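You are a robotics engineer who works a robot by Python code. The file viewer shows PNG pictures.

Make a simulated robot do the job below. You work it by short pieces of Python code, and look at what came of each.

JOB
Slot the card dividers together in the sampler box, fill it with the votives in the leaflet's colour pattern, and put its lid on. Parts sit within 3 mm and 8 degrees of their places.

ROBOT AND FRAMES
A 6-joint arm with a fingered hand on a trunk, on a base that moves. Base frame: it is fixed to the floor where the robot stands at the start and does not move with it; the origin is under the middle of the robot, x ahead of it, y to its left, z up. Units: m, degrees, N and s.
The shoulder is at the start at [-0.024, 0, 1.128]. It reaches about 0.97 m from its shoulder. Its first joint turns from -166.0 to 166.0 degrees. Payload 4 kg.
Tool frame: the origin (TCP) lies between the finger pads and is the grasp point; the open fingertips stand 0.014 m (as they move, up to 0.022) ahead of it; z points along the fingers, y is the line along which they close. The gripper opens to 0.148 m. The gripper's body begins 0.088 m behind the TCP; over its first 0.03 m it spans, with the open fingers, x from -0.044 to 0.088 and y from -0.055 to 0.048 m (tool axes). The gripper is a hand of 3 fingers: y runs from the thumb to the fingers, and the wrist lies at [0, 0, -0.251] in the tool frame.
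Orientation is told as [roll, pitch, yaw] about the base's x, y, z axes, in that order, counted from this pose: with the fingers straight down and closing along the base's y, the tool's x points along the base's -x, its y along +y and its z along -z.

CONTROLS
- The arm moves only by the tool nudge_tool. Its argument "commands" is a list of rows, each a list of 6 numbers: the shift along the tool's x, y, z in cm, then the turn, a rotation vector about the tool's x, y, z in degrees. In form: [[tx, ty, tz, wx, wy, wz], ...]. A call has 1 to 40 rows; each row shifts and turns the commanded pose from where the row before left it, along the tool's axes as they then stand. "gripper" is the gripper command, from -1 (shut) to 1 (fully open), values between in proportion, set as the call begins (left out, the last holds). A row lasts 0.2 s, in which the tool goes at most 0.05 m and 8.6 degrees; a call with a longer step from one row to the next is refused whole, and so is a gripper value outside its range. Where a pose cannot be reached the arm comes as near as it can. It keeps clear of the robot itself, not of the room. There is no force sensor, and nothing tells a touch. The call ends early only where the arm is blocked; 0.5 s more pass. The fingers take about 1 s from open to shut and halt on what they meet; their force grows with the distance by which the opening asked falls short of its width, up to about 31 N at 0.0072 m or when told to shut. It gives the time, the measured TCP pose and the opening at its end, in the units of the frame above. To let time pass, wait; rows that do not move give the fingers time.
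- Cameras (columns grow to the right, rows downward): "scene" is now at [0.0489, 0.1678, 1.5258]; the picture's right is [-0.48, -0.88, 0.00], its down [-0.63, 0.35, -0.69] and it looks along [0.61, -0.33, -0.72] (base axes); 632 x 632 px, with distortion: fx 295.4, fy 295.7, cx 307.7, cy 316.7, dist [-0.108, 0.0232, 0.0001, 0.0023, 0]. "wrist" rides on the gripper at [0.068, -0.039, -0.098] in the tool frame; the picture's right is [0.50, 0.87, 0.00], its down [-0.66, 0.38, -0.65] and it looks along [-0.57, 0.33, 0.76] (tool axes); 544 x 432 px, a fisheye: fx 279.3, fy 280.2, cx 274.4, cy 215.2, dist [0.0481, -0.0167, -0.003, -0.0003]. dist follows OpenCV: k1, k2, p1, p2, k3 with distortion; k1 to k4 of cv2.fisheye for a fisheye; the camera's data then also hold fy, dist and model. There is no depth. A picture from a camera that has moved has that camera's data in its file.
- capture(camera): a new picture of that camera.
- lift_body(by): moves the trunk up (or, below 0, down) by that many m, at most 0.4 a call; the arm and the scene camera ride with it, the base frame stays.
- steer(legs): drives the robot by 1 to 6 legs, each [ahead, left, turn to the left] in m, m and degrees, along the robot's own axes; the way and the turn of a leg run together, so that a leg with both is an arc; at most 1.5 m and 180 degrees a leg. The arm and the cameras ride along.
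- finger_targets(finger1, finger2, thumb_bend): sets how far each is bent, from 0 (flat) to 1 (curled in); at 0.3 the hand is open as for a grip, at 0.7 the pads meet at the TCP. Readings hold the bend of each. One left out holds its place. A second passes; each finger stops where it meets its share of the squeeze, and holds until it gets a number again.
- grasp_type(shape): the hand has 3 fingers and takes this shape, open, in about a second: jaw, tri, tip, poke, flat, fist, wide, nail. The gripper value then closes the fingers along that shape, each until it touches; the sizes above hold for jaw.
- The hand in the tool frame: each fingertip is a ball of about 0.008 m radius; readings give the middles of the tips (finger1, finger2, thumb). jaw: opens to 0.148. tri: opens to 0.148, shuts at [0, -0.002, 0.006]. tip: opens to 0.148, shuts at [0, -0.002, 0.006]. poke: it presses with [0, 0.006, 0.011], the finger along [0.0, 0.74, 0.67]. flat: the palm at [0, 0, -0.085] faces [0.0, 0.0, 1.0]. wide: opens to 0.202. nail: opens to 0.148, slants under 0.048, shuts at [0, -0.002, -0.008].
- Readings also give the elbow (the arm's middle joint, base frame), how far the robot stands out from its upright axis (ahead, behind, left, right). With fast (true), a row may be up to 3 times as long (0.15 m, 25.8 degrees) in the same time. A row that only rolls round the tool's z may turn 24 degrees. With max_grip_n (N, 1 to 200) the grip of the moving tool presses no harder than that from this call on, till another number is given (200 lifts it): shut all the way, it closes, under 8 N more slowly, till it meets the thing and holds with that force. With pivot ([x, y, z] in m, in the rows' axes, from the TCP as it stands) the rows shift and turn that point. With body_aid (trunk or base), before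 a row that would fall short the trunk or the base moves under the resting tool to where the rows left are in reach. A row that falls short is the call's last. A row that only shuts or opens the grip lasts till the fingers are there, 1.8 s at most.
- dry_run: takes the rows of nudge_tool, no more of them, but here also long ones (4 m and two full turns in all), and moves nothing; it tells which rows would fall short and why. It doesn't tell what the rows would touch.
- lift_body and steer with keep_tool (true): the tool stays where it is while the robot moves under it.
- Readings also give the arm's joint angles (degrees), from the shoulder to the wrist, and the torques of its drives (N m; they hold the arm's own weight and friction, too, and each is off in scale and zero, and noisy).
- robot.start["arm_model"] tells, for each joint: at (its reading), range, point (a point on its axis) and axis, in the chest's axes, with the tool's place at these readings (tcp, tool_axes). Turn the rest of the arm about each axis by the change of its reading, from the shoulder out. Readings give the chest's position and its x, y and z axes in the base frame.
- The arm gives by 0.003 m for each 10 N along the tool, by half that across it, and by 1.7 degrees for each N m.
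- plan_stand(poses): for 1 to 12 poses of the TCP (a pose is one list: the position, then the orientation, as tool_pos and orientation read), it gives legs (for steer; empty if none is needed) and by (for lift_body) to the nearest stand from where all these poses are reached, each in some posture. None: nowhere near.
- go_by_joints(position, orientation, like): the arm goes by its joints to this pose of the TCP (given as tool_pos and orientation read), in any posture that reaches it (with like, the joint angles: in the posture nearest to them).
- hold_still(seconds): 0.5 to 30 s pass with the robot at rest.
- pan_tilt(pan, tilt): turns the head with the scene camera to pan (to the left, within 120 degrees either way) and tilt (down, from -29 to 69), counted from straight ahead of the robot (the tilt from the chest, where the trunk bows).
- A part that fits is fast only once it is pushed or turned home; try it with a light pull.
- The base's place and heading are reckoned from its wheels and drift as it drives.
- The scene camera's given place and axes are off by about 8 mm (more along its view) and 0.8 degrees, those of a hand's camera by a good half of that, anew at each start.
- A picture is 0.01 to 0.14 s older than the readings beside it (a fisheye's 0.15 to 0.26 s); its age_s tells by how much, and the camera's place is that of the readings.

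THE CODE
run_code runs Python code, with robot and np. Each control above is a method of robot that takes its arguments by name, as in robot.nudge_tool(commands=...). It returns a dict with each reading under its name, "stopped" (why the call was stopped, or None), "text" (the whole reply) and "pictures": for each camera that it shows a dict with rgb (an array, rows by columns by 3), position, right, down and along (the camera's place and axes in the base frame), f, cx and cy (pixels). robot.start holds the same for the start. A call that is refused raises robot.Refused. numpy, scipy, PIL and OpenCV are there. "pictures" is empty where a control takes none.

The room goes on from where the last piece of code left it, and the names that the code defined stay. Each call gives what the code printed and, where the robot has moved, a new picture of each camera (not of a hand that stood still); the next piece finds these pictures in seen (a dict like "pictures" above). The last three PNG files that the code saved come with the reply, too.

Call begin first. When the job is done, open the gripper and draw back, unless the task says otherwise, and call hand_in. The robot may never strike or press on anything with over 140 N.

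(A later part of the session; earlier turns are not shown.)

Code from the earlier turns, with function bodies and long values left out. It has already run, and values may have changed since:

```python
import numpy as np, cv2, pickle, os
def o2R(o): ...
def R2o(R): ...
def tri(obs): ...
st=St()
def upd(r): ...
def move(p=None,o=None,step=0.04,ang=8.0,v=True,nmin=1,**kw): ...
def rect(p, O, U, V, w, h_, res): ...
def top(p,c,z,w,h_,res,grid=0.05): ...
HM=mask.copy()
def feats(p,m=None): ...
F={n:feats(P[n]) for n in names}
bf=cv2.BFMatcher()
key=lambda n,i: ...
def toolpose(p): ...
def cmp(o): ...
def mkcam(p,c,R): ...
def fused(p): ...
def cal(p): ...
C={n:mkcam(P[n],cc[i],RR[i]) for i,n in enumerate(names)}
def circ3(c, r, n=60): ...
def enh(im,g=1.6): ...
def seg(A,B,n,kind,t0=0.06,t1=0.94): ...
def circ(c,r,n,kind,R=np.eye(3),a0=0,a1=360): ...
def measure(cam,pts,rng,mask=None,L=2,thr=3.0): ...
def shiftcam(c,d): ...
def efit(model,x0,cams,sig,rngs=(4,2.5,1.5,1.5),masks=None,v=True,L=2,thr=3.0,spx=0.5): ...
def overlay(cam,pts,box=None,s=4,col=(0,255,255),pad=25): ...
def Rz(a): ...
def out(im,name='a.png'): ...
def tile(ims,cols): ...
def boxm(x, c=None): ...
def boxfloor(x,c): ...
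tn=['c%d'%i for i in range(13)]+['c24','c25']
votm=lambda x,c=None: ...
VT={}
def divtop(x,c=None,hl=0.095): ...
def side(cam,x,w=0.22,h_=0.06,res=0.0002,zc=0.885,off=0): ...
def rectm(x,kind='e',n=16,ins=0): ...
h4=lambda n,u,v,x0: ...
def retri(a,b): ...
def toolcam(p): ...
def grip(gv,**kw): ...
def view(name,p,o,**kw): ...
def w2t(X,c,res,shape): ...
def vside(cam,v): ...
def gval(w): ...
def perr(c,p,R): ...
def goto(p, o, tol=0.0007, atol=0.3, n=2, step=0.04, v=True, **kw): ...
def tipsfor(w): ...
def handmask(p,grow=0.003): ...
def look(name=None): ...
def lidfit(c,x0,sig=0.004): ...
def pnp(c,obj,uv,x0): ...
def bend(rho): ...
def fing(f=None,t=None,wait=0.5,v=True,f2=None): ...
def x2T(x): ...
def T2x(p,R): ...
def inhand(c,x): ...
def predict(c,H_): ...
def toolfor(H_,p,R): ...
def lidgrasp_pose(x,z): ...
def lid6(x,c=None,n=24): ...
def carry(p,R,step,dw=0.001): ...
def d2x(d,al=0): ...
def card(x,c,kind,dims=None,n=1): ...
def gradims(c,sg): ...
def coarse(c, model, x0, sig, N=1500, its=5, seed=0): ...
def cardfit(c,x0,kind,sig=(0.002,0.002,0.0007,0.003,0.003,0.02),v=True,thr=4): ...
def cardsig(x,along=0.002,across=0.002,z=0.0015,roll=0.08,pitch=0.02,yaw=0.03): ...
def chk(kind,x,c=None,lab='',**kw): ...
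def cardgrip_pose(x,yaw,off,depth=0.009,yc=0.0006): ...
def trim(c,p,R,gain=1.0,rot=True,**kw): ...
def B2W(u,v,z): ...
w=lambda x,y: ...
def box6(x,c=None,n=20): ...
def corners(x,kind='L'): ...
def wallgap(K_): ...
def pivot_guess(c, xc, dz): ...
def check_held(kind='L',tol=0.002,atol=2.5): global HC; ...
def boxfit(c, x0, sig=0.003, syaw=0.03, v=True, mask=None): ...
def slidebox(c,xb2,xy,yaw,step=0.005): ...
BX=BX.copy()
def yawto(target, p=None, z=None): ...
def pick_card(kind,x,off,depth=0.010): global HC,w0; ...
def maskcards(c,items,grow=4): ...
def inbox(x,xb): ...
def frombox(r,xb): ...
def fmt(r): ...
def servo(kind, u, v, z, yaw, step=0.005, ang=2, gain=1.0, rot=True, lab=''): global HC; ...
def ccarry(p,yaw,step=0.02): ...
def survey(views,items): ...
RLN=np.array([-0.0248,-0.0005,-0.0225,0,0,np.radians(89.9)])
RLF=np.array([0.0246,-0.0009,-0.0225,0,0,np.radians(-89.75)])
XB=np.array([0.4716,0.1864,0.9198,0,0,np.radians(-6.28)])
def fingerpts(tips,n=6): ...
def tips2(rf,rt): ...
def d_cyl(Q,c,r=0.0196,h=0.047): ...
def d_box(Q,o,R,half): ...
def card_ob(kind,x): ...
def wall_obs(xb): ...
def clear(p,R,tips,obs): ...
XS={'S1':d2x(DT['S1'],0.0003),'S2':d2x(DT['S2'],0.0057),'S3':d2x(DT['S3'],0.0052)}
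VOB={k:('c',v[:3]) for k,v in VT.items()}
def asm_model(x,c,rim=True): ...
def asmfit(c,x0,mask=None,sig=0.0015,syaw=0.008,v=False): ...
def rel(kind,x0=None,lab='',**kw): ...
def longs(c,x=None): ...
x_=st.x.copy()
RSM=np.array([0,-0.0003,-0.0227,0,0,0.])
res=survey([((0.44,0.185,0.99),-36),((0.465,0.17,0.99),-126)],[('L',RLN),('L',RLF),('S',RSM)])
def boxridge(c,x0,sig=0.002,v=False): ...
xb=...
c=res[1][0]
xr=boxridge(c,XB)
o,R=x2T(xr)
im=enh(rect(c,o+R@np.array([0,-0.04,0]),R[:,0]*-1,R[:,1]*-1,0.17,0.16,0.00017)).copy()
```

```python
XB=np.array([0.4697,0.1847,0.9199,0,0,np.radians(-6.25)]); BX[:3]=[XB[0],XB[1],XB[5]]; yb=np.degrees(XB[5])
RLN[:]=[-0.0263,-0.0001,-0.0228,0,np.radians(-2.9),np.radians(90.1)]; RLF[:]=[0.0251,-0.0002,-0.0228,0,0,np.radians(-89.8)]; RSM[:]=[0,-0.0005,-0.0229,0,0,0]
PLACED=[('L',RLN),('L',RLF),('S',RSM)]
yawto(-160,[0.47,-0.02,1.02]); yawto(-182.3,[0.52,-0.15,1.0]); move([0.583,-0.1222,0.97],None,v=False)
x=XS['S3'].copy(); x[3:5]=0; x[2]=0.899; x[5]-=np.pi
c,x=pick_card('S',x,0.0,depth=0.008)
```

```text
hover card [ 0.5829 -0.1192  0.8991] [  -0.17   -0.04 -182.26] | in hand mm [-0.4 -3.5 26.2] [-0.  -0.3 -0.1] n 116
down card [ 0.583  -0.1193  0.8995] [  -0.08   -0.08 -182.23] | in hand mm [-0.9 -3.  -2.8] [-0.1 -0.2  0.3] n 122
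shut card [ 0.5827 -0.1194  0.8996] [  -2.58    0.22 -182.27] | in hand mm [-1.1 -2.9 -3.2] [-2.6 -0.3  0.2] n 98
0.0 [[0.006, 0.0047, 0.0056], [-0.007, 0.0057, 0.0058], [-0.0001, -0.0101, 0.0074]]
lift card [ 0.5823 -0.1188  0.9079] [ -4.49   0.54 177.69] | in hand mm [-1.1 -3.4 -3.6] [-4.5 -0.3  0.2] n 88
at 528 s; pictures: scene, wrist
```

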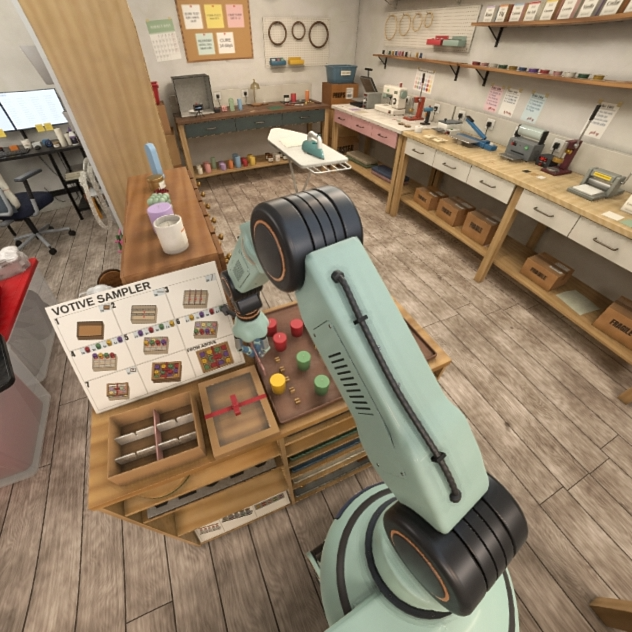

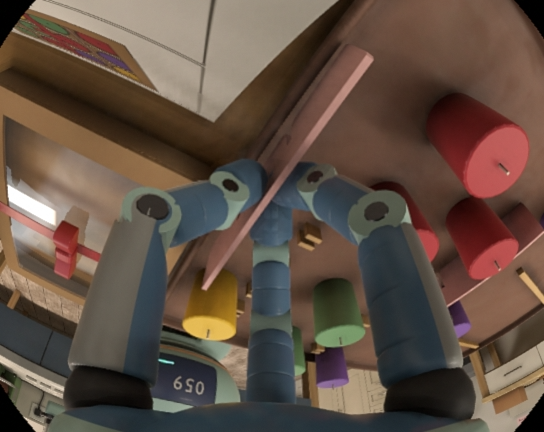

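```python
ccarry([0.578,-0.121,0.94],-182.3,0.008); ccarry([0.55,-0.13,1.0],-182.3,0.012); c,x,HC=check_held('S',atol=3.5)
ccarry([0.46,-0.12,1.01],-182); ccarry([0.46,0.03,1.01],-178); c,x,HC=check_held('S',atol=3.5)
ccarry(B2W(0,-0.05,1.0),yb-166); c,x,HC=check_held('S',atol=3.5)
c,r=rel('S')
c,r=servo('S',0,-0.0502,0.041,-166,step=0.01)
c,r=servo('S',0,-0.0502,0.040,-166)
out(overlay(c,card(st.x,c,'S')+st.bpts,box=(0,0,544,432),s=2))
# leaflet check against the calibration map
def mapcheck(c):
    k,d,_=feats(c,c['mask']); E=[]
    for n in ('c16','c17','c18','c15'):
        m=bf.knnMatch(d,F[n][1],k=2)
        for a,b in m:
            if a.distance<0.7*b.distance:
                X,e=tri([(c,k[a.queryIdx]),(C[n],F[n][0][a.trainIdx])])
                if 0.57<X[0]<0.76 and 0.87<X[2]<1.15 and -0.08<X[1]<0.34: E.append(max(e))
    print('leaflet matches',len(E),'median px',np.median(E) if E else None)
mapcheck(c)
```

```text
card [ 0.5488 -0.1317  1.0003] [  1.95   0.91 177.47] | in hand mm [-1.  -3.1 -3.5] [-2.6 -1.2  0.5] n 97
 card [0.4596 0.0286 1.0097] [  -0.38   -0.78 -178.24] | in hand mm [-1.  -3.1 -3.2] [-3.2 -0.6  0.7] n 98
 card [0.4629 0.1319 1.0011] [  -0.43   -0.39 -171.86] | in hand mm [-1.  -3.2 -3.7] [-3.5 -0.4  0.2] n 98
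 u -0.5 v -52.4 z 81.9 tilt -0.5 -0.5 yaw -165.49 | n 98 268 hand [-1.  -3.2 -3.8] dH deg 0.1 | box d [-0.6 -0.7 -0.5] -0.08 | tq -20.88 -4.86
 u -0.6 v -49.3 z 39.7 tilt 0.1 0.0 yaw -166.00 | n 101 254 hand [-1.  -3.2 -3.6] dH deg 0.2 | box d [-0.8 -0.4  0.3] -0.12 | tq -21.69 -4.64
 u 0.4 v -49.8 z 40.6 tilt 0.1 0.2 yaw -166.05 | n 100 248 hand [-0.8 -3.2 -3.5] dH deg 0.2 | box d [0.2 0.8 0.7] -0.09 | tq -21.23 -4.61
leaflet matches 4 median px 2.0999999999999996
at 541 s; pictures: scene, wrist, a.png
```

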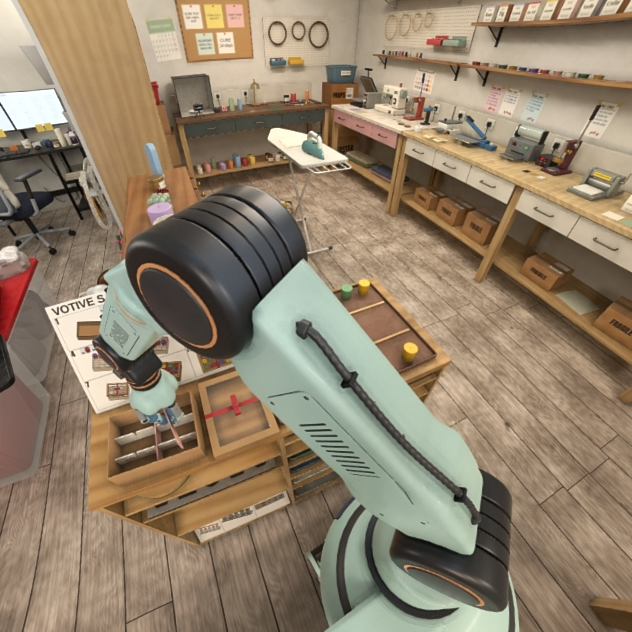

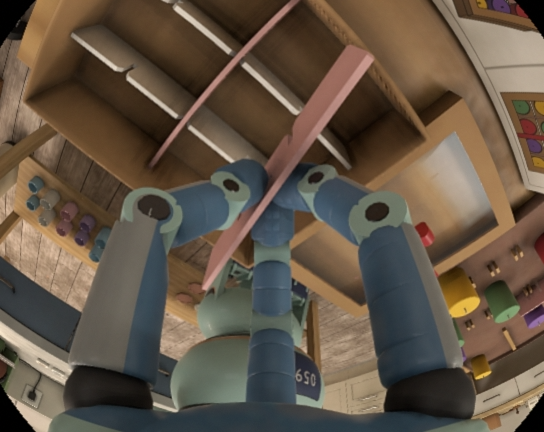

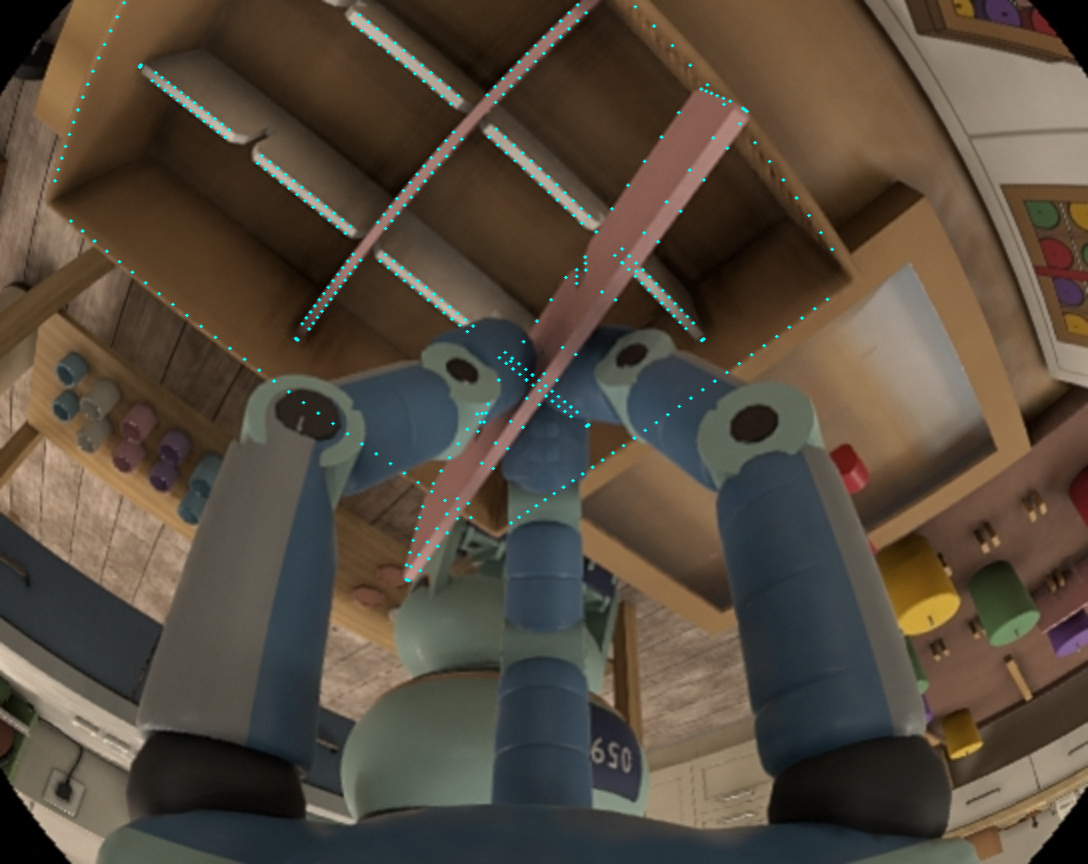

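```python
def insert_short(v,y0):
    c,r=servo('S',0,v,0.027,y0+14,step=0.004,rot=False); assert r[2]<0.0305
    c,r=servo('S',0,v,0.019,y0+7,step=0.004,ang=2)
    if abs(r[0])>0.0005: c,r=servo('S',0,v,0.019,y0+7,rot=False)
    c,r=servo('S',0,v,0.018,y0,ang=1.5)
    if abs(r[1]-v)>0.0006: c,r=servo('S',0,v,0.016,y0,rot=False)
    c,r=servo('S',0,v,0.006,y0,step=0.003,rot=False); assert r[2]<0.009
    c,r=servo('S',0,v,-0.003,y0,step=0.003,rot=False); assert r[2]<0.0
    c,r=servo('S',0,v,-0.011,y0,step=0.002,rot=False); assert r[2]<-0.008
    c,r=servo('S',0,v,-0.017,y0,step=0.002,rot=False); return c,r
c,r=insert_short(-0.0502,-180); LL=longs(c,st.x)
```

```text
u 0.2 v -50.3 z 26.5 tilt 0.1 -0.1 yaw -166.02 | n 101 252 hand [-1.  -3.2 -3.6] dH deg 0.2 | box d [0.2 0.2 0.2] -0.12 | tq -21.8 -4.54
 u 0.2 v -49.8 z 19.4 tilt -0.4 -0.0 yaw -172.80 | n 100 258 hand [-1.  -3.4 -4. ] dH deg 0.3 | box d [-0.1  0.1  0. ] -0.16 | tq -21.86 -4.68
 u 0.4 v -50.7 z 18.2 tilt -0.2 -0.2 yaw -179.26 | n 101 269 hand [-0.9 -3.4 -3.9] dH deg 0.5 | box d [-0.6  0.5 -0.4] -0.4 | tq -21.35 -4.3
 u 0.8 v -50.5 z 6.3 tilt -0.3 -0.2 yaw -179.29 | n 99 211 hand [-0.8 -3.4 -4. ] dH deg 0.2 | box d [-1.1  0.8 -1.4] -0.24 | tq -22.07 -4.38
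 u 0.6 v -50.1 z -3.0 tilt -0.2 0.0 yaw -179.25 | n 93 197 hand [-0.7 -3.3 -3.7] dH deg 0.3 | box d [-1.7  0.4 -1.3] -0.41 | tq -21.91 -4.49
 u -0.5 v -50.5 z -12.2 tilt 0.2 -0.4 yaw -179.35 | n 95 187 hand [-1.7 -3.3 -3.8] dH deg 0.7 | box d [-2.3 -0.1 -0.2] -0.64 | tq -22.11 -4.1
 u -0.5 v -50.2 z -17.5 tilt 0.0 -0.1 yaw -179.36 | n 93 147 hand [-1.7 -3.2 -3.6] dH deg 0.3 | box d [-1.3  0.3  0.6] -0.7 | tq -22.14 -4.01
   long u -25.0 v -0.4 z -23.5 tilt -0.2 0.8 yaw 90.44 n 96
   long u 24.9 v -0.2 z -23.3 tilt -0.1 0.3 yaw -89.71 n 124
at 553 s; pictures: scene, wrist
```

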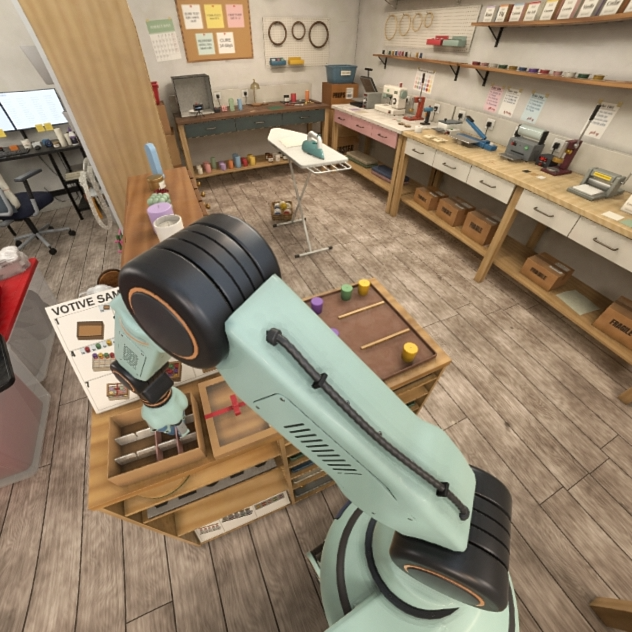

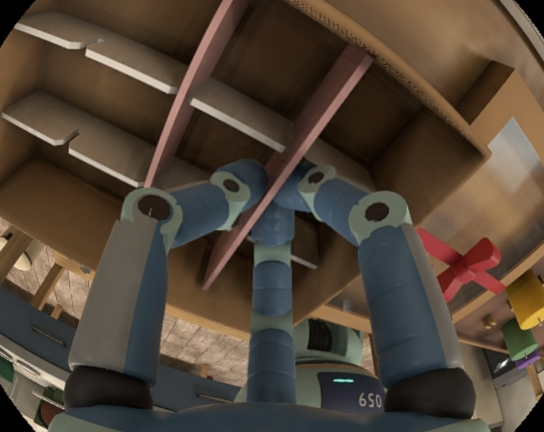

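```python
def release_short():
    x_=st.x.copy(); fing(0.008,0.018,v=False); move(st.cp+0.0025*st.cR[:,1]+[0,0,0.003],None,v=False)
    move(st.cp+[0,0,0.02],None,step=0.004,v=False); move(st.cp+[0,0,0.07],None,v=False); grip(1)
def survey(views,items,v=True):
    global XB
    res=[]
    for p_,y in views:
        yawto(y,p_); upd(robot.hold_still(seconds=0.5)); c=look(); c['mask']=HM
        xb=boxridge(c,XB,sig=0.003); row=[]
        for kind,r0 in items:
            x0=frombox(r0,xb); x=cardfit(c,x0,kind,sig=cardsig(x0,along=0.001,across=0.0015,z=0.0015,roll=0.03,pitch=0.01,yaw=0.01),v=False); row.append(inbox(x,xb))
            if v: print('  ',kind,fmt(row[-1]),'n',st.nin)
        print('box',xb[:3],np.degrees(xb[5]).round(2),st.nb); res.append((c,xb,row))
    m=np.mean([a[1] for a in res],0); XB=np.array([m[0],m[1],0.9199,0,0,m[5]]); BX[:3]=[XB[0],XB[1],XB[5]]
    return res
release_short(); st.yaw=-186; XB[0]-=0.0015; XB[5]-=np.radians(0.5)
RSR=np.array([0,-0.0502,-0.0229,0,0,0.]); RLN[0]=-0.025; RLN[4]=0
res=survey([((0.465,0.17,0.99),-126),((0.44,0.185,0.99),-36)],[('L',RLN),('L',RLF),('S',RSM),('S',RSR)])
```

```text
L u -24.9 v 0.3 z -24.2 tilt 0.3 -0.1 yaw 90.27 n 126
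   L u 25.8 v 0.4 z -24.4 tilt 0.3 1.1 yaw -89.56 n 133
   S u -0.1 v 0.2 z -25.3 tilt -2.1 -0.1 yaw 0.15 n 136
   S u 0.8 v -49.4 z -23.0 tilt -0.9 0.1 yaw 0.76 n 132
box [0.4677 0.1854 0.9205] -6.9 83
   L u -25.0 v 1.1 z -22.8 tilt -0.2 -0.4 yaw 90.06 n 177
   L u 25.3 v 1.0 z -22.6 tilt -0.2 0.5 yaw -89.95 n 178
   S u 0.3 v 1.1 z -24.2 tilt 0.7 0.7 yaw -0.18 n 76
   S u 0.3 v -49.7 z -23.9 tilt -0.1 0.6 yaw 0.30 n 117
box [0.4688 0.1864 0.9198] -6.65 107
at 565 s; pictures: scene, wrist
```

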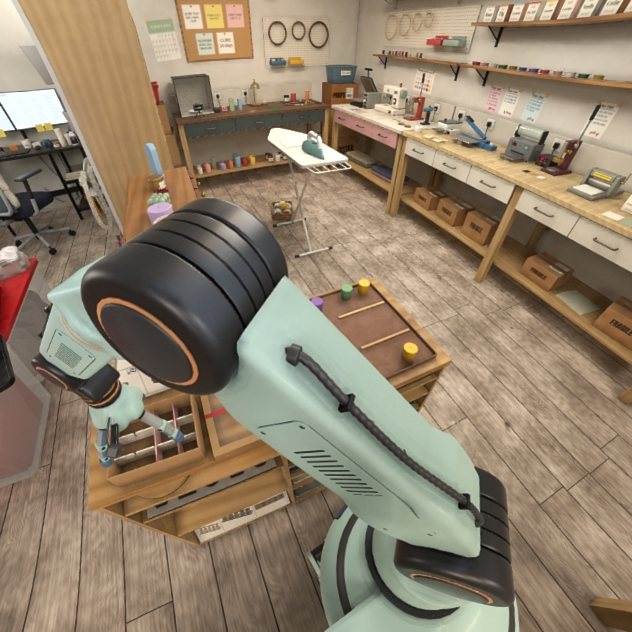

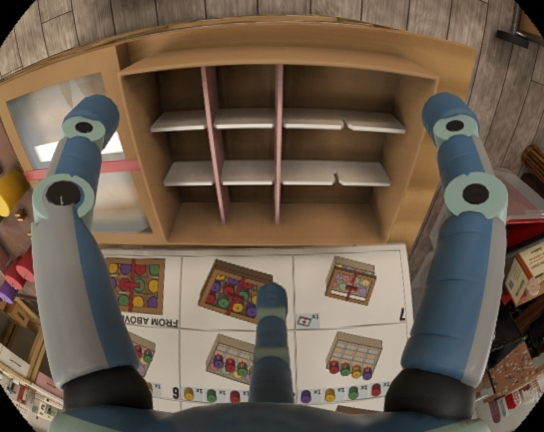

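```python
RSL=np.array([0,0.0503,-0.0229,0,0,0.]); RSM[1]=0.0004; RSR[1]=-0.0497; RLN[:]=[-0.025,0.0005,-0.0228,0,0,np.radians(90.1)]; RLF[:]=[0.0254,0.0005,-0.0228,0,0,np.radians(-89.8)]
CELLS=[(u,v) for u in(0.05,0,-0.05) for v in(0.075,0.025,-0.025,-0.075)]
COL='PYGR'+'YGRP'+'GRPY'
def box_obs(filled,xb=np.zeros(6)):
    obs=wall_obs(xb)
    for n,(k,r0) in dict(LN=('L',RLN),LF=('L',RLF),SM=('S',RSM),SR=('S',RSR),SL=('S',RSL)).items(): obs[n]=card_ob(k,frombox(r0,xb))
    o,R=x2T(xb)
    for i in filled: obs['v%d'%i]=('c',o+R@np.array([*CELLS[i],-0.0117]))
    return obs
def lowest(i,yaw,filled,w=0.043,m=0.0005):
    obs=box_obs(filled); R=o2R([0,0,yaw]); T=tipsfor(w)
    for z in np.arange(0.016,-0.0101,-0.001):
        if clear(np.array([*CELLS[i],z]),R,T,obs)[0]<m: return z+0.001
    return z
for i in range(12):
    o=sorted([(round(lowest(i,y,range(i)),4),y) for y in range(-210,150,5)])
    print(i,COL[i],CELLS[i],'fall mm %.0f'%((o[0][0]-0.002+0.0117)*1000),o[:7],'worst',o[-1][0])
TOB=dict(VOB); TOB['S2']=card_ob('S',XS['S2'])
def pickyaws(k,w=0.05,depth=0.005,rng=range(-210,50,5)):
    obs={a:b for a,b in TOB.items() if a!=k}; p=VT[k][:3]+[0,0,0.006-depth]
    return [(clear(p,o2R([0,0,y]),tipsfor(w),obs)[0],y) for y in rng]
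print(sorted(pickyaws('R3'))[::-1][:8])
for rm in ('R3','P2'):
    for flip in(0,-180):
        print(rm,flip,[(off,)+clear(*cardgrip_pose(XS['S2'],-3.9+flip,off,0.008,0.0035),tips2(0.023,0.023),{k:v for k,v in VOB.items() if k!=rm}) for off in(-0.01,0,0.01)])
```

```text
0 P (0.05, 0.075) fall mm 25 [(np.float64(0.015), -210), (np.float64(0.015), -205), (np.float64(0.015), -200), (np.float64(0.015), -195), (np.float64(0.015), -190), (np.float64(0.015), -185), (np.float64(0.015), -180)] worst 0.015
1 Y (0.05, 0.025) fall mm 19 [(np.float64(0.009), -210), (np.float64(0.009), -90), (np.float64(0.009), 30), (np.float64(0.012), -205), (np.float64(0.012), -95), (np.float64(0.012), -85), (np.float64(0.012), 25)] worst 0.015
2 G (0.05, -0.025) fall mm 19 [(np.float64(0.009), -210), (np.float64(0.009), -90), (np.float64(0.009), 30), (np.float64(0.012), -205), (np.float64(0.012), -95), (np.float64(0.012), -85), (np.float64(0.012), 25)] worst 0.015
3 R (0.05, -0.075) fall mm 25 [(np.float64(0.015), -210), (np.float64(0.015), -205), (np.float64(0.015), -200), (np.float64(0.015), -195), (np.float64(0.015), -190), (np.float64(0.015), -185), (np.float64(0.015), -180)] worst 0.015
4 Y (0, 0.075) fall mm 19 [(np.float64(0.009), -120), (np.float64(0.009), 0), (np.float64(0.009), 120), (np.float64(0.012), -125), (np.float64(0.012), -115), (np.float64(0.012), -5), (np.float64(0.012), 5)] worst 0.015
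5 G (0, 0.025) fall mm 2 [(np.float64(-0.008), -115), (np.float64(-0.008), -110), (np.float64(-0.008), -105), (np.float64(-0.008), -100), (np.float64(-0.008), -95), (np.float64(-0.008), 5), (np.float64(-0.008), 10)] worst 0.004
6 R (0, -0.025) fall mm 2 [(np.float64(-0.008), -115), (np.float64(-0.008), -110), (np.float64(-0.008), -105), (np.float64(-0.008), -100), (np.float64(-0.008), -95), (np.float64(-0.008), 5), (np.float64(-0.008), 10)] worst 0.004
7 P (0, -0.075) fall mm 19 [(np.float64(0.009), -180), (np.float64(0.009), -60), (np.float64(0.009), 60), (np.float64(0.012), -185), (np.float64(0.012), -175), (np.float64(0.012), -65), (np.float64(0.012), -55)] worst 0.015
8 G (-0.05, 0.075) fall mm 25 [(np.float64(0.015), -210), (np.float64(0.015), -205), (np.float64(0.015), -200), (np.float64(0.015), -195), (np.float64(0.015), -190), (np.float64(0.015), -185), (np.float64(0.015), -180)] worst 0.015
9 R (-0.05, 0.025) fall mm 19 [(np.float64(0.009), -150), (np.float64(0.009), -30), (np.float64(0.009), 90), (np.float64(0.012), -155), (np.float64(0.012), -145), (np.float64(0.012), -35), (np.float64(0.012), -25)] worst 0.015
10 P (-0.05, -0.025) fall mm 19 [(np.float64(0.009), -150), (np.float64(0.009), -30), (np.float64(0.009), 90), (np.float64(0.012), -155), (np.float64(0.012), -145), (np.float64(0.012), -35), (np.float64(0.012), -25)] worst 0.015
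11 Y (-0.05, -0.075) fall mm 25 [(np.float64(0.015), -210), (np.float64(0.015), -205), (np.float64(0.015), -200), (np.float64(0.015), -195), (np.float64(0.015), -190), (np.float64(0.015), -185), (np.float64(0.015), -180)] worst 0.015
[(0.0141, -185), (0.0128, -70), (0.0128, -190), (0.0119, -180), (0.0108, -195), (0.0106, 45), (0.0106, -75), (0.0101, -65)]
R3 0 [(-0.01, 0.0294, 'P2'), (0, 0.0195, 'P2'), (0.01, 0.0096, 'P2')]
R3 -180 [(-0.01, -0.0142, 'P2'), (0, -0.0093, 'P2'), (0.01, -0.0036, 'P2')]
P2 0 [(-0.01, -0.0065, 'R3'), (0, -0.0107, 'R3'), (0.01, -0.01, 'R3')]
P2 -180 [(-0.01, 0.013, 'R3'), (0, 0.0034, 'R3'), (0.01, -0.0054, 'R3')]
at 565 s; pictures: none, as the robot has not moved
```

```python
VD=[0.0196,0.018,0.0457]
def vot(x,c,dims=None,side=True,n=40):
    r1,r0,H=VD if dims is None else dims
    o,R=x2T(np.r_[x[:5],0]); pts=circ(o,r1,n,'e',R)
    cl=R.T@(c['position']-o); d=np.hypot(*cl[:2]); a=np.degrees(np.arctan2(cl[1],cl[0]))
    ok=side and d>0.035; k='e' if ok else 'x'
    pts+=circ(o-R[:,2]*H,r0,12,k,R,a-50,a+58)
    th=np.arccos(np.clip((r1+cl[2]*(r1-r0)/H)/max(d,0.03),-1,1))
    for s in(-1,1):
        t=np.radians(a)+s*th; e=np.array([np.cos(t),np.sin(t),0])
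        pts+=seg(o+R@(e*r1),o+R@(e*r0-[0,0,H]),8,k,0.15,0.85)
    return pts
def votfit(c,x0,sxy=0.003,sz=0.0007,tilt=0.002,side=False,lab=None,mask=None):
    x0=np.r_[x0[:5],0] if len(x0)>3 else np.r_[x0,0,0,0]; sg=[sxy,sxy,sz,tilt,tilt,1e-6]; mod=lambda x,c:vot(x,c,side=side)
    if mask is not None: c=dict(c); c['mask']=mask
    x=efit(mod,x0,[c],sg,rngs=(8,6,4,2.5,1.5,1.5),L=1,thr=5,v=False)
    st.nv=len(measure(c,mod(x,c),1.5,c['mask'],1,5))
    if lab is not None: print(lab,'votive',x[:3],np.degrees(x[3:5]).round(1),'in tool mm',(c['TR'].T@(x[:3]-c['TP'])*1000).round(1),'n',st.nv)
    return x
for n in tn: C[n]['mask']=HM
xx=efit(lambda x,c:vot(np.r_[VT['R1'][:3],0,0],c,x),VD,[C[n] for n in('c1','c2','c0','c25','c24')],[1e-4,0.002,0.002],L=1,thr=4)
yawto(-110,[0.5,-0.1,1.02]); 
VP={k:v[:3].copy() for k,v in VT.items()}
def vhover(k,yaw,w=0.052):
    p=VP[k]; yawto(yaw,[p[0],p[1],1.0]); grip(gval(w),max_grip_n=7)
    R=o2R([0,0,yaw]); c=goto([p[0],p[1],0.935],R,n=0,v=False); x=votfit(c,np.r_[p[:2],0.9102],lab='hover'); assert st.nv>22
    return c,x,R
def vdown(c,x,R,depth=0.0045):
    trim(c,x[:3]+[0,0,0.006-depth],R,step=0.007); c=look(); x=votfit(c,x,sxy=0.001,sz=0.001,lab='down')
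    e=c['TR'].T@(x[:3]-c['TP'])-[0,0,0.006-depth]
    if np.hypot(*e[:2])>0.0015 or abs(e[2])>0.0007:
        trim(c,x[:3]+[0,0,0.006-depth],R,rot=False); c=look(); x=votfit(c,x,sxy=0.001,sz=0.001,lab='trim')
    return c,x
c,x,R=vhover('R3',-185); c,x=vdown(c,x,R)
out(overlay(c,vot(x,c),s=5,pad=50))
```

```text
n 336 med 0.21 x [0.0196 0.0179 0.0438] sd*1000 [0.05 0.16 0.28]
hover votive [ 0.6143 -0.2697  0.91  ] [-0.  0.] in tool mm [ 2.3 -1.1 25.6] n 38
down votive [ 0.615  -0.269   0.9109] [0. 0.] in tool mm [-0.4 -0.2  2.2] n 32
at 575 s; pictures: scene, wrist, a.png
```

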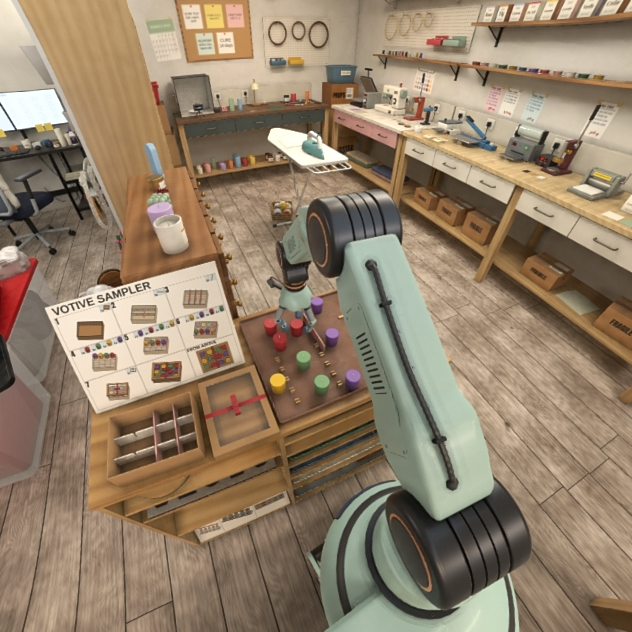

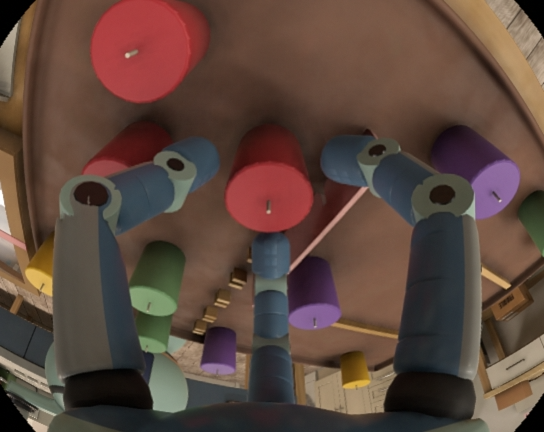

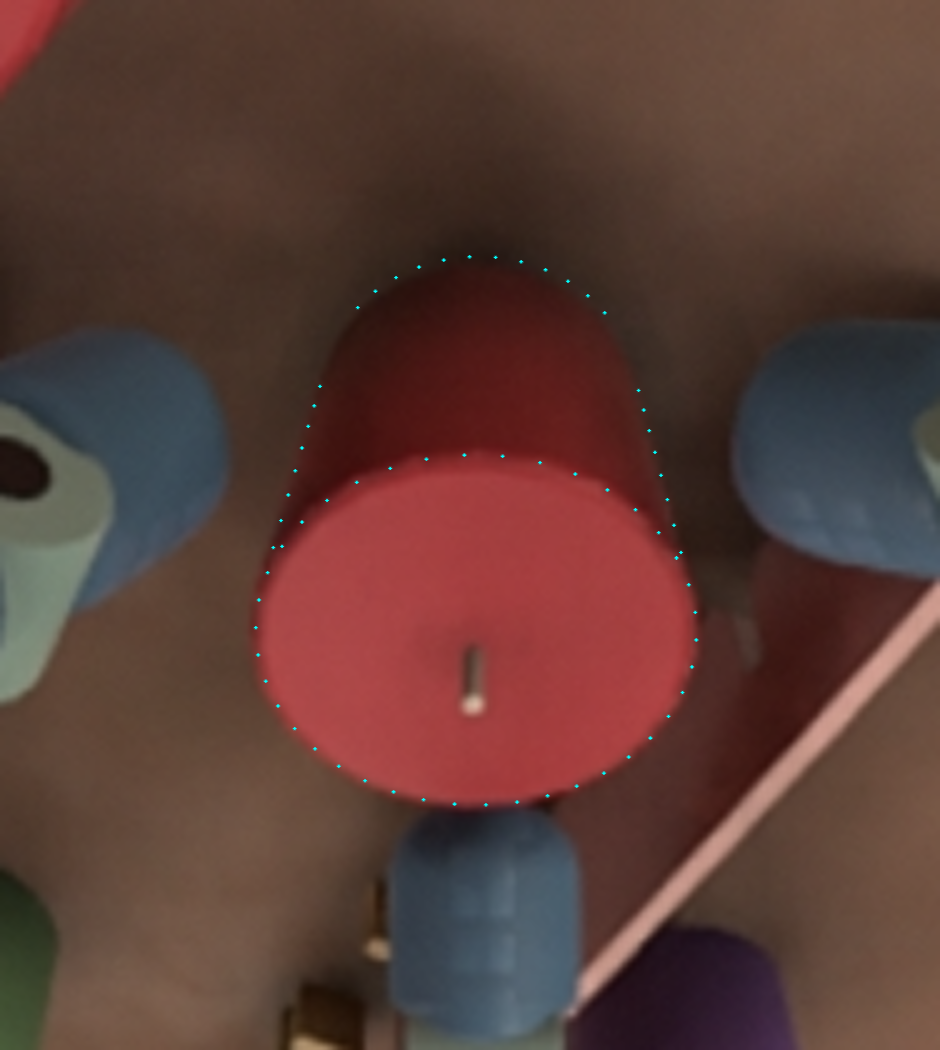

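```python
grip(gval(0.044)); grip(-1); upd(robot.hold_still(seconds=1.5)); print(st.w,st.r['fingertips'])
c=look(); x=votfit(c,x,sxy=0.002,sz=0.001,tilt=0.03,side=True,lab='shut')
move(st.cp+[0,0,0.008],None,step=0.004,v=False); upd(robot.hold_still(seconds=0.5)); c=look(); x=votfit(c,x+[0,0,0.008,0,0,0],sxy=0.002,sz=0.002,tilt=0.05,side=True,lab='lift'); print(st.w,st.r['fingertips'])
upd(robot.nudge_tool(commands=[[0,0,-2.0,0,0,0],[0,0,1.5,0,0,0],[0,0,-1.5,0,0,0],[0,0,1.5,0,0,0],[0,0,-1.5,0,0,0],[0,0,1.0,0,0,0],[0,0,1.0,0,0,0]])); upd(robot.hold_still(seconds=2)); c=look(); x=votfit(c,x,sxy=0.002,sz=0.002,tilt=0.05,side=True,lab='shaken'); print(st.w,st.r['fingertips'])
out(overlay(c,vot(x,c),s=4,pad=50))
```

```text
0.0353 [[0.0203, 0.0122, 0.006], [-0.0221, 0.0132, 0.0059], [0.0004, -0.0254, 0.0065]]
shut votive [ 0.6146 -0.2699  0.9106] [0.5 1.1] in tool mm [-0.8  0.7  2.4] n 33
lift votive [ 0.6147 -0.2703  0.9189] [0.6 1.2] in tool mm [-0.9  0.8  2.4] n 34
0.0353 [[0.0203, 0.0122, 0.006], [-0.0221, 0.0132, 0.0059], [0.0004, -0.0254, 0.0065]]
shaken votive [ 0.6147 -0.2714  0.9186] [0.3 1.1] in tool mm [-0.8  0.6  2.2] n 34
0.0354 [[0.0203, 0.0122, 0.006], [-0.0221, 0.0132, 0.0059], [0.0004, -0.0254, 0.0065]]
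at 584 s; pictures: scene, wrist, a.png
```

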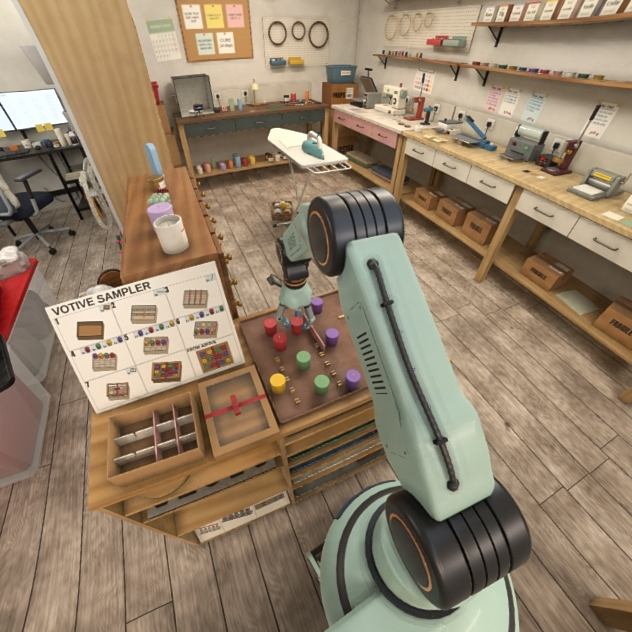

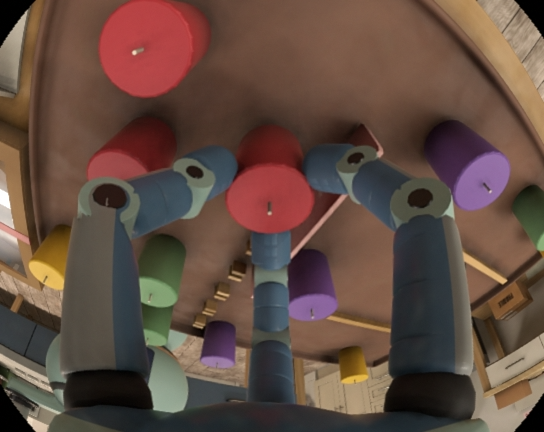

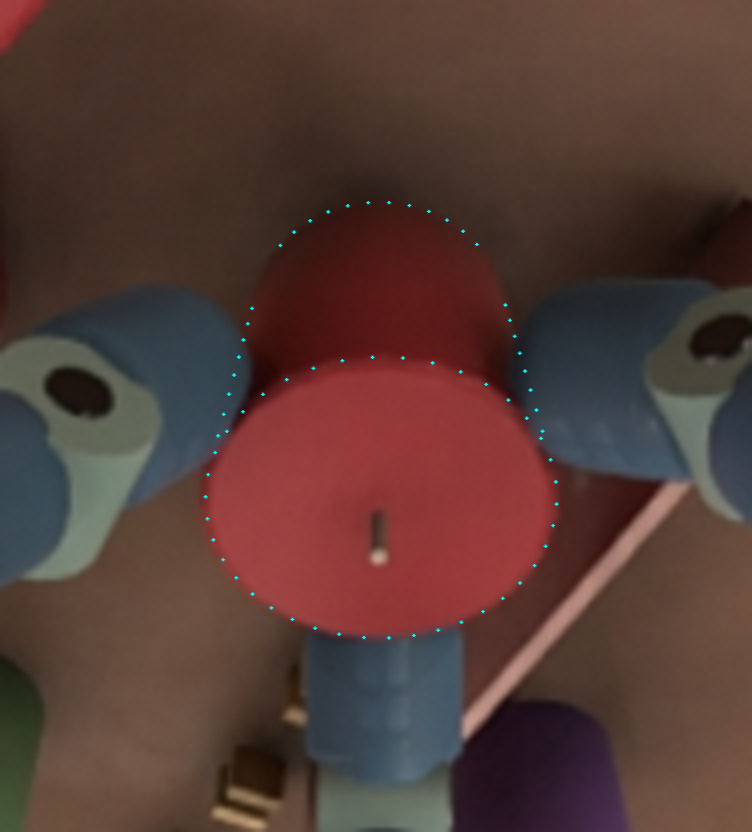

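```python
HV=inhand(c,x); w0=st.w
def vcarry(p,yaw=None,step=0.03):
    if yaw is not None and abs(yaw-st.yaw)>1:
        n=int(np.ceil(abs(yaw-st.yaw)/80)); p0=st.cp.copy(); y0=st.yaw
        for i in range(1,n+1): move(p0+(np.array(p)-p0)*i/n,[0,0,y0+(yaw-y0)*i/n],step=step,ang=6,v=False)
        st.yaw=yaw
    else: move(p,None,step=step,v=False)
    if abs(st.w-w0)>0.003: raise RuntimeError('opening changed %s'%st.w)
def vheld(lab='held'):
    upd(robot.hold_still(seconds=0.5)); c=look(); x=votfit(c,predict(c,HV),sxy=0.001,sz=0.001,tilt=0.02,side=True,lab=lab)
    if st.nv<18 or np.linalg.norm(inhand(c,x)[0]-HV[0])>0.002: raise RuntimeError('votive moved')
    return c,x
vcarry(st.cp+[0,0,0.065],step=0.012); vcarry([0.535,-0.47,0.985]); vcarry([0.535,-0.47,0.925],step=0.012); c,x=vheld()
trim(c,c['TP']+[0,0,0.9135-x[2]],c['TR'],rot=False,step=0.004); c,x=vheld('low')
grip(gval(0.044)); upd(robot.hold_still(seconds=0.7)); c=look(); x2=votfit(c,np.r_[x[:2],0.9102],lab='released'); print((x2-x)[:3]*1000,st.w,st.r['fingertips'])
VP['R3']=np.r_[x2[:2],0.9102]
```

```text
held votive [ 0.5315 -0.4719  0.923 ] [0.5 1.5] in tool mm [-1.   0.7  2.5] n 33
low votive [ 0.5322 -0.4726  0.9153] [0.7 1.5] in tool mm [-1.   0.7  2.4] n 34
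released votive [ 0.5324 -0.473   0.9105] [-0.  0.] in tool mm [-0.8  1.1  7.3] n 26
[ 0.168  -0.3164 -4.8388] 0.0426 [[0.0256, 0.0147, 0.0061], [-0.0258, 0.0152, 0.0063], [-0.0005, -0.03, 0.0061]]
at 593 s; pictures: scene, wrist
```

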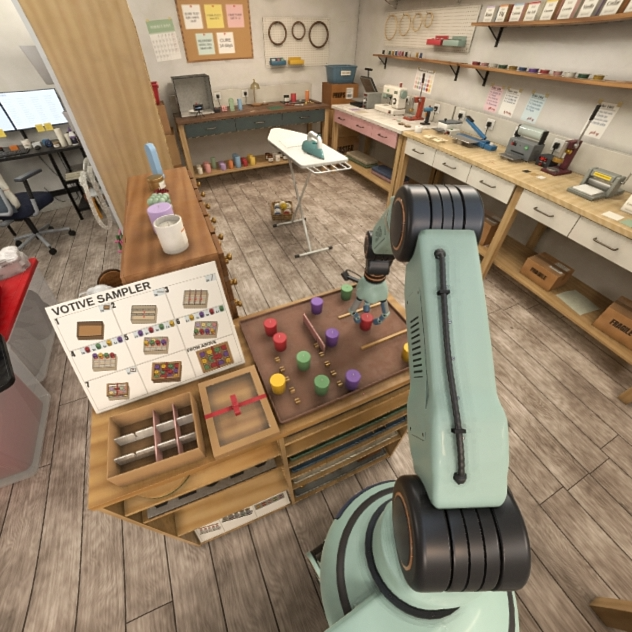

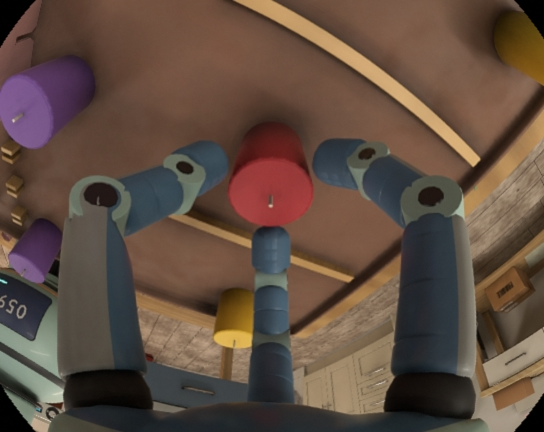

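```python
move(st.cp+[0,0,0.02],None,step=0.007,v=False); move(st.cp+[0,0,0.06],None,v=False)
yawto(-3.9,[0.581,-0.305,0.99])
PLACED=[('L',RLN),('L',RLF),('S',RSM),('S',RSR)]; yb=np.degrees(XB[5])
x=XS['S2'].copy(); x[3:5]=0; x[2]=0.899
c,x=pick_card('S',x,0.0,depth=0.008)
ccarry([x[0],x[1],1.0],np.degrees(x[5]),0.012); c,x,HC=check_held('S',atol=3.5)
ccarry([0.47,-0.2,1.01],0); ccarry([0.46,0.03,1.01],4); c,x,HC=check_held('S',atol=3.5)
ccarry(B2W(0,0.05,1.0),yb+14); c,x,HC=check_held('S',atol=3.5)
c,r=rel('S')
c,r=servo('S',0,0.0505,0.041,14,step=0.01)
c,r=servo('S',0,0.0505,0.040,14)
```

```text
hover card [ 0.5812 -0.3082  0.8987] [ 0.04  0.14 -3.91] | in hand mm [-0.3 -2.6 27.4] [0.  0.3 0.2] n 121
down card [ 0.5806 -0.3084  0.899 ] [ 0.17  0.28 -3.93] | in hand mm [-0.6 -4.7 -2. ] [-0.   0.4 -0.4] n 133
trim card [ 0.5813 -0.3085  0.8996] [ 0.22  0.38 -3.88] | in hand mm [-0.3 -3.4 -2.1] [-0.1  0.5 -0.4] n 130
shut card [ 0.581  -0.3078  0.9001] [ 1.21  0.8  -3.5 ] | in hand mm [ 0.  -2.9 -2.6] [-1.   1.  -0.8] n 93
0.001 [[0.0071, 0.0047, 0.0059], [-0.0069, 0.0051, 0.0066], [0.0001, -0.0101, 0.0056]]
lift card [ 0.5805 -0.3085  0.9078] [ 1.23  1.21 -3.93] | in hand mm [ 0.  -3.2 -2.5] [-1.   1.4 -0.4] n 92
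 card [ 0.5798 -0.3103  1.002 ] [ 0.55  0.38 -3.82] | in hand mm [-0.1 -3.7 -2.6] [-1.5  1.9 -0.5] n 94
 card [0.4585 0.0289 1.0099] [ 1.24 -0.12  4.2 ] | in hand mm [ 0.  -4.  -2.9] [-2.9  1.6 -0.8] n 75
 card [0.4732 0.2339 1.0008] [-0.31 -0.2   8.44] | in hand mm [-0.  -3.  -4.1] [-2.6  1.6 -2. ] n 66
 u -1.1 v 48.3 z 81.8 tilt -0.0 -0.1 yaw 15.14 | n 61 309 hand [-0.1 -3.1 -4.7] dH deg 0.3 | box d [ 0.4 -0.3 -0.2] 0.14 | tq -24.43 -5.39
 u 0.3 v 50.2 z 38.5 tilt 0.1 0.1 yaw 12.65 | n 82 295 hand [-0.  -4.  -2.7] dH deg 1.6 | box d [-0.   0.2 -0. ] 0.13 | tq -25.12 -5.17
 u -0.1 v 50.5 z 39.5 tilt -0.1 -0.0 yaw 13.90 | n 81 294 hand [ 0.  -3.9 -2.5] dH deg 0.3 | box d [0.2 0.8 0. ] 0.05 | tq -24.73 -5.11
at 627 s; pictures: scene, wrist
```

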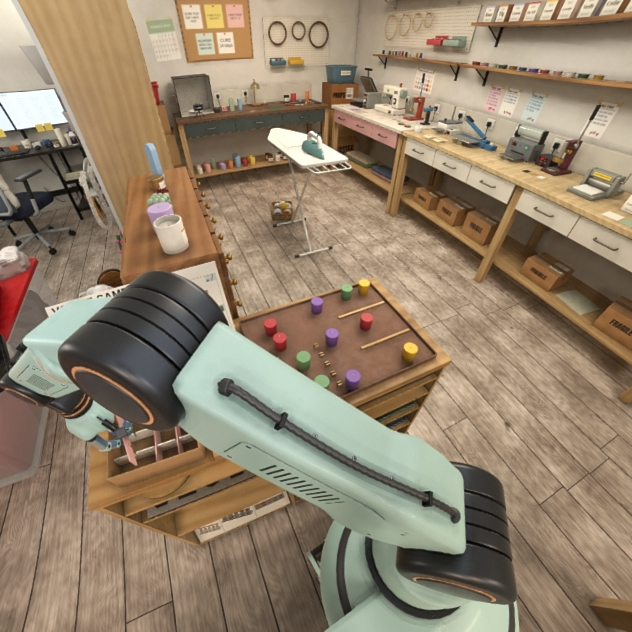

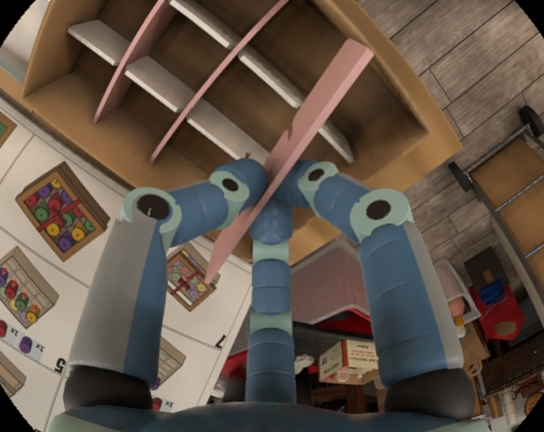

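```python
c,r=insert_short(0.0505,0)
```

```text
u 0.2 v 50.6 z 27.3 tilt -0.2 -0.0 yaw 13.91 | n 83 286 hand [ 0.1 -3.8 -2.4] dH deg 0.0 | box d [-0.3  1.2  0.3] 0.1 | tq -25.25 -5.21
 u -0.2 v 50.5 z 20.2 tilt -0.0 -0.2 yaw 6.96 | n 94 282 hand [ 0.1 -4.  -3. ] dH deg 0.3 | box d [-0.3  0.7  0.5] 0.17 | tq -25.31 -5.07
 u -0.2 v 50.4 z 17.2 tilt -0.2 -0.2 yaw 0.33 | n 94 295 hand [ 0.1 -3.8 -2.4] dH deg 0.2 | box d [ 0.2  1.  -0.5] 0.11 | tq -25.27 -5.11
 u -0.1 v 51.2 z 6.0 tilt -0.1 -0.3 yaw 0.31 | n 92 290 hand [ 0.1 -3.9 -2.8] dH deg 0.1 | box d [ 0.5  0.2 -0.6] 0.09 | tq -25.67 -5.12
 u 0.3 v 49.4 z -4.2 tilt 0.0 0.6 yaw 0.63 | n 92 264 hand [-0.6 -4.  -2.9] dH deg 0.9 | box d [ 1.   0.9 -1. ] 0.02 | tq -25.71 -4.93
 u 0.4 v 50.4 z -9.3 tilt 0.1 0.6 yaw 0.46 | n 92 253 hand [-0.7 -4.1 -3.1] dH deg 0.1 | box d [-0.1  0.2 -0.3] 0.02 | tq -25.4 -4.92
 u 1.1 v 50.3 z -17.8 tilt 0.2 0.9 yaw 0.30 | n 88 251 hand [-0.8 -4.  -2.8] dH deg 0.1 | box d [-0.3  1.8  0.5] 0.17 | tq -25.41 -4.64
at 639 s; pictures: scene, wrist
```

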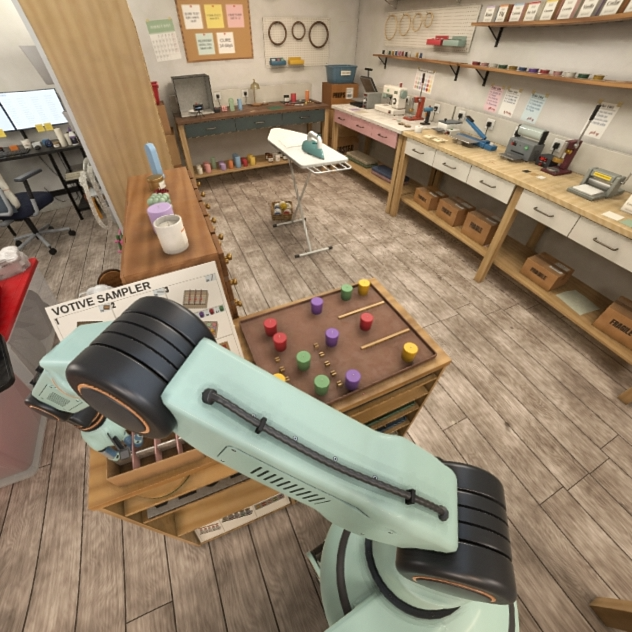

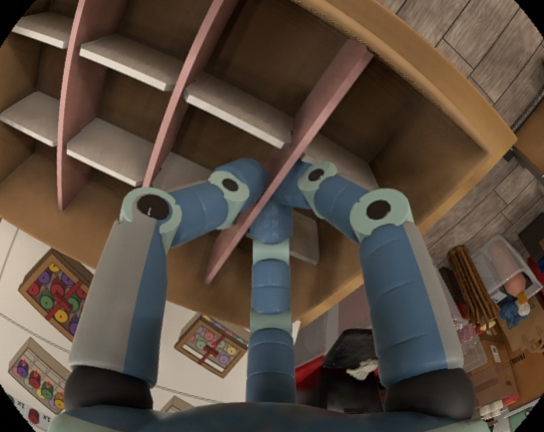

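```python
release_short(); st.yaw=R2o(st.cR)[2]; XB[1]+=0.0008
ITEMS=[('L',RLN),('L',RLF),('S',RSL),('S',RSM),('S',RSR)]
res=survey([((0.47,0.20,0.99),54),((0.44,0.185,0.99),-36),((0.465,0.17,0.99),-126)],ITEMS,v=False)
A=np.array([a[2] for a in res])
for (k,r0),m,s in zip(ITEMS,A.mean(0),A.std(0)): print(k,fmt(m),'sd mm',(s[:3]*1000).round(1))
c,xb,row=res[1]; out(top(c,xb[:2],0.897,0.26,0.2,0.00025,0))
```

```text
box [0.4681 0.1865 0.92  ] -6.69 78
box [0.469  0.187  0.9199] -6.67 106
box [0.4678 0.1863 0.92  ] -6.8 83
L u -24.9 v 0.4 z -23.0 tilt -0.0 -0.2 yaw 90.36 sd mm [0.3 0.1 0.4]
L u 25.4 v 0.1 z -23.8 tilt -0.1 0.0 yaw -89.79 sd mm [0.3 0.8 0.9]
S u 0.4 v 49.8 z -23.9 tilt 0.3 0.3 yaw -0.40 sd mm [0.2 0.2 1.3]
S u 0.5 v 0.0 z -24.6 tilt 0.3 0.4 yaw -0.10 sd mm [0.1 0.7 0.6]
S u 0.6 v -49.9 z -23.9 tilt 0.2 0.2 yaw 0.05 sd mm [0.1 0.3 1.4]
at 655 s; pictures: scene, wrist, a.png
```

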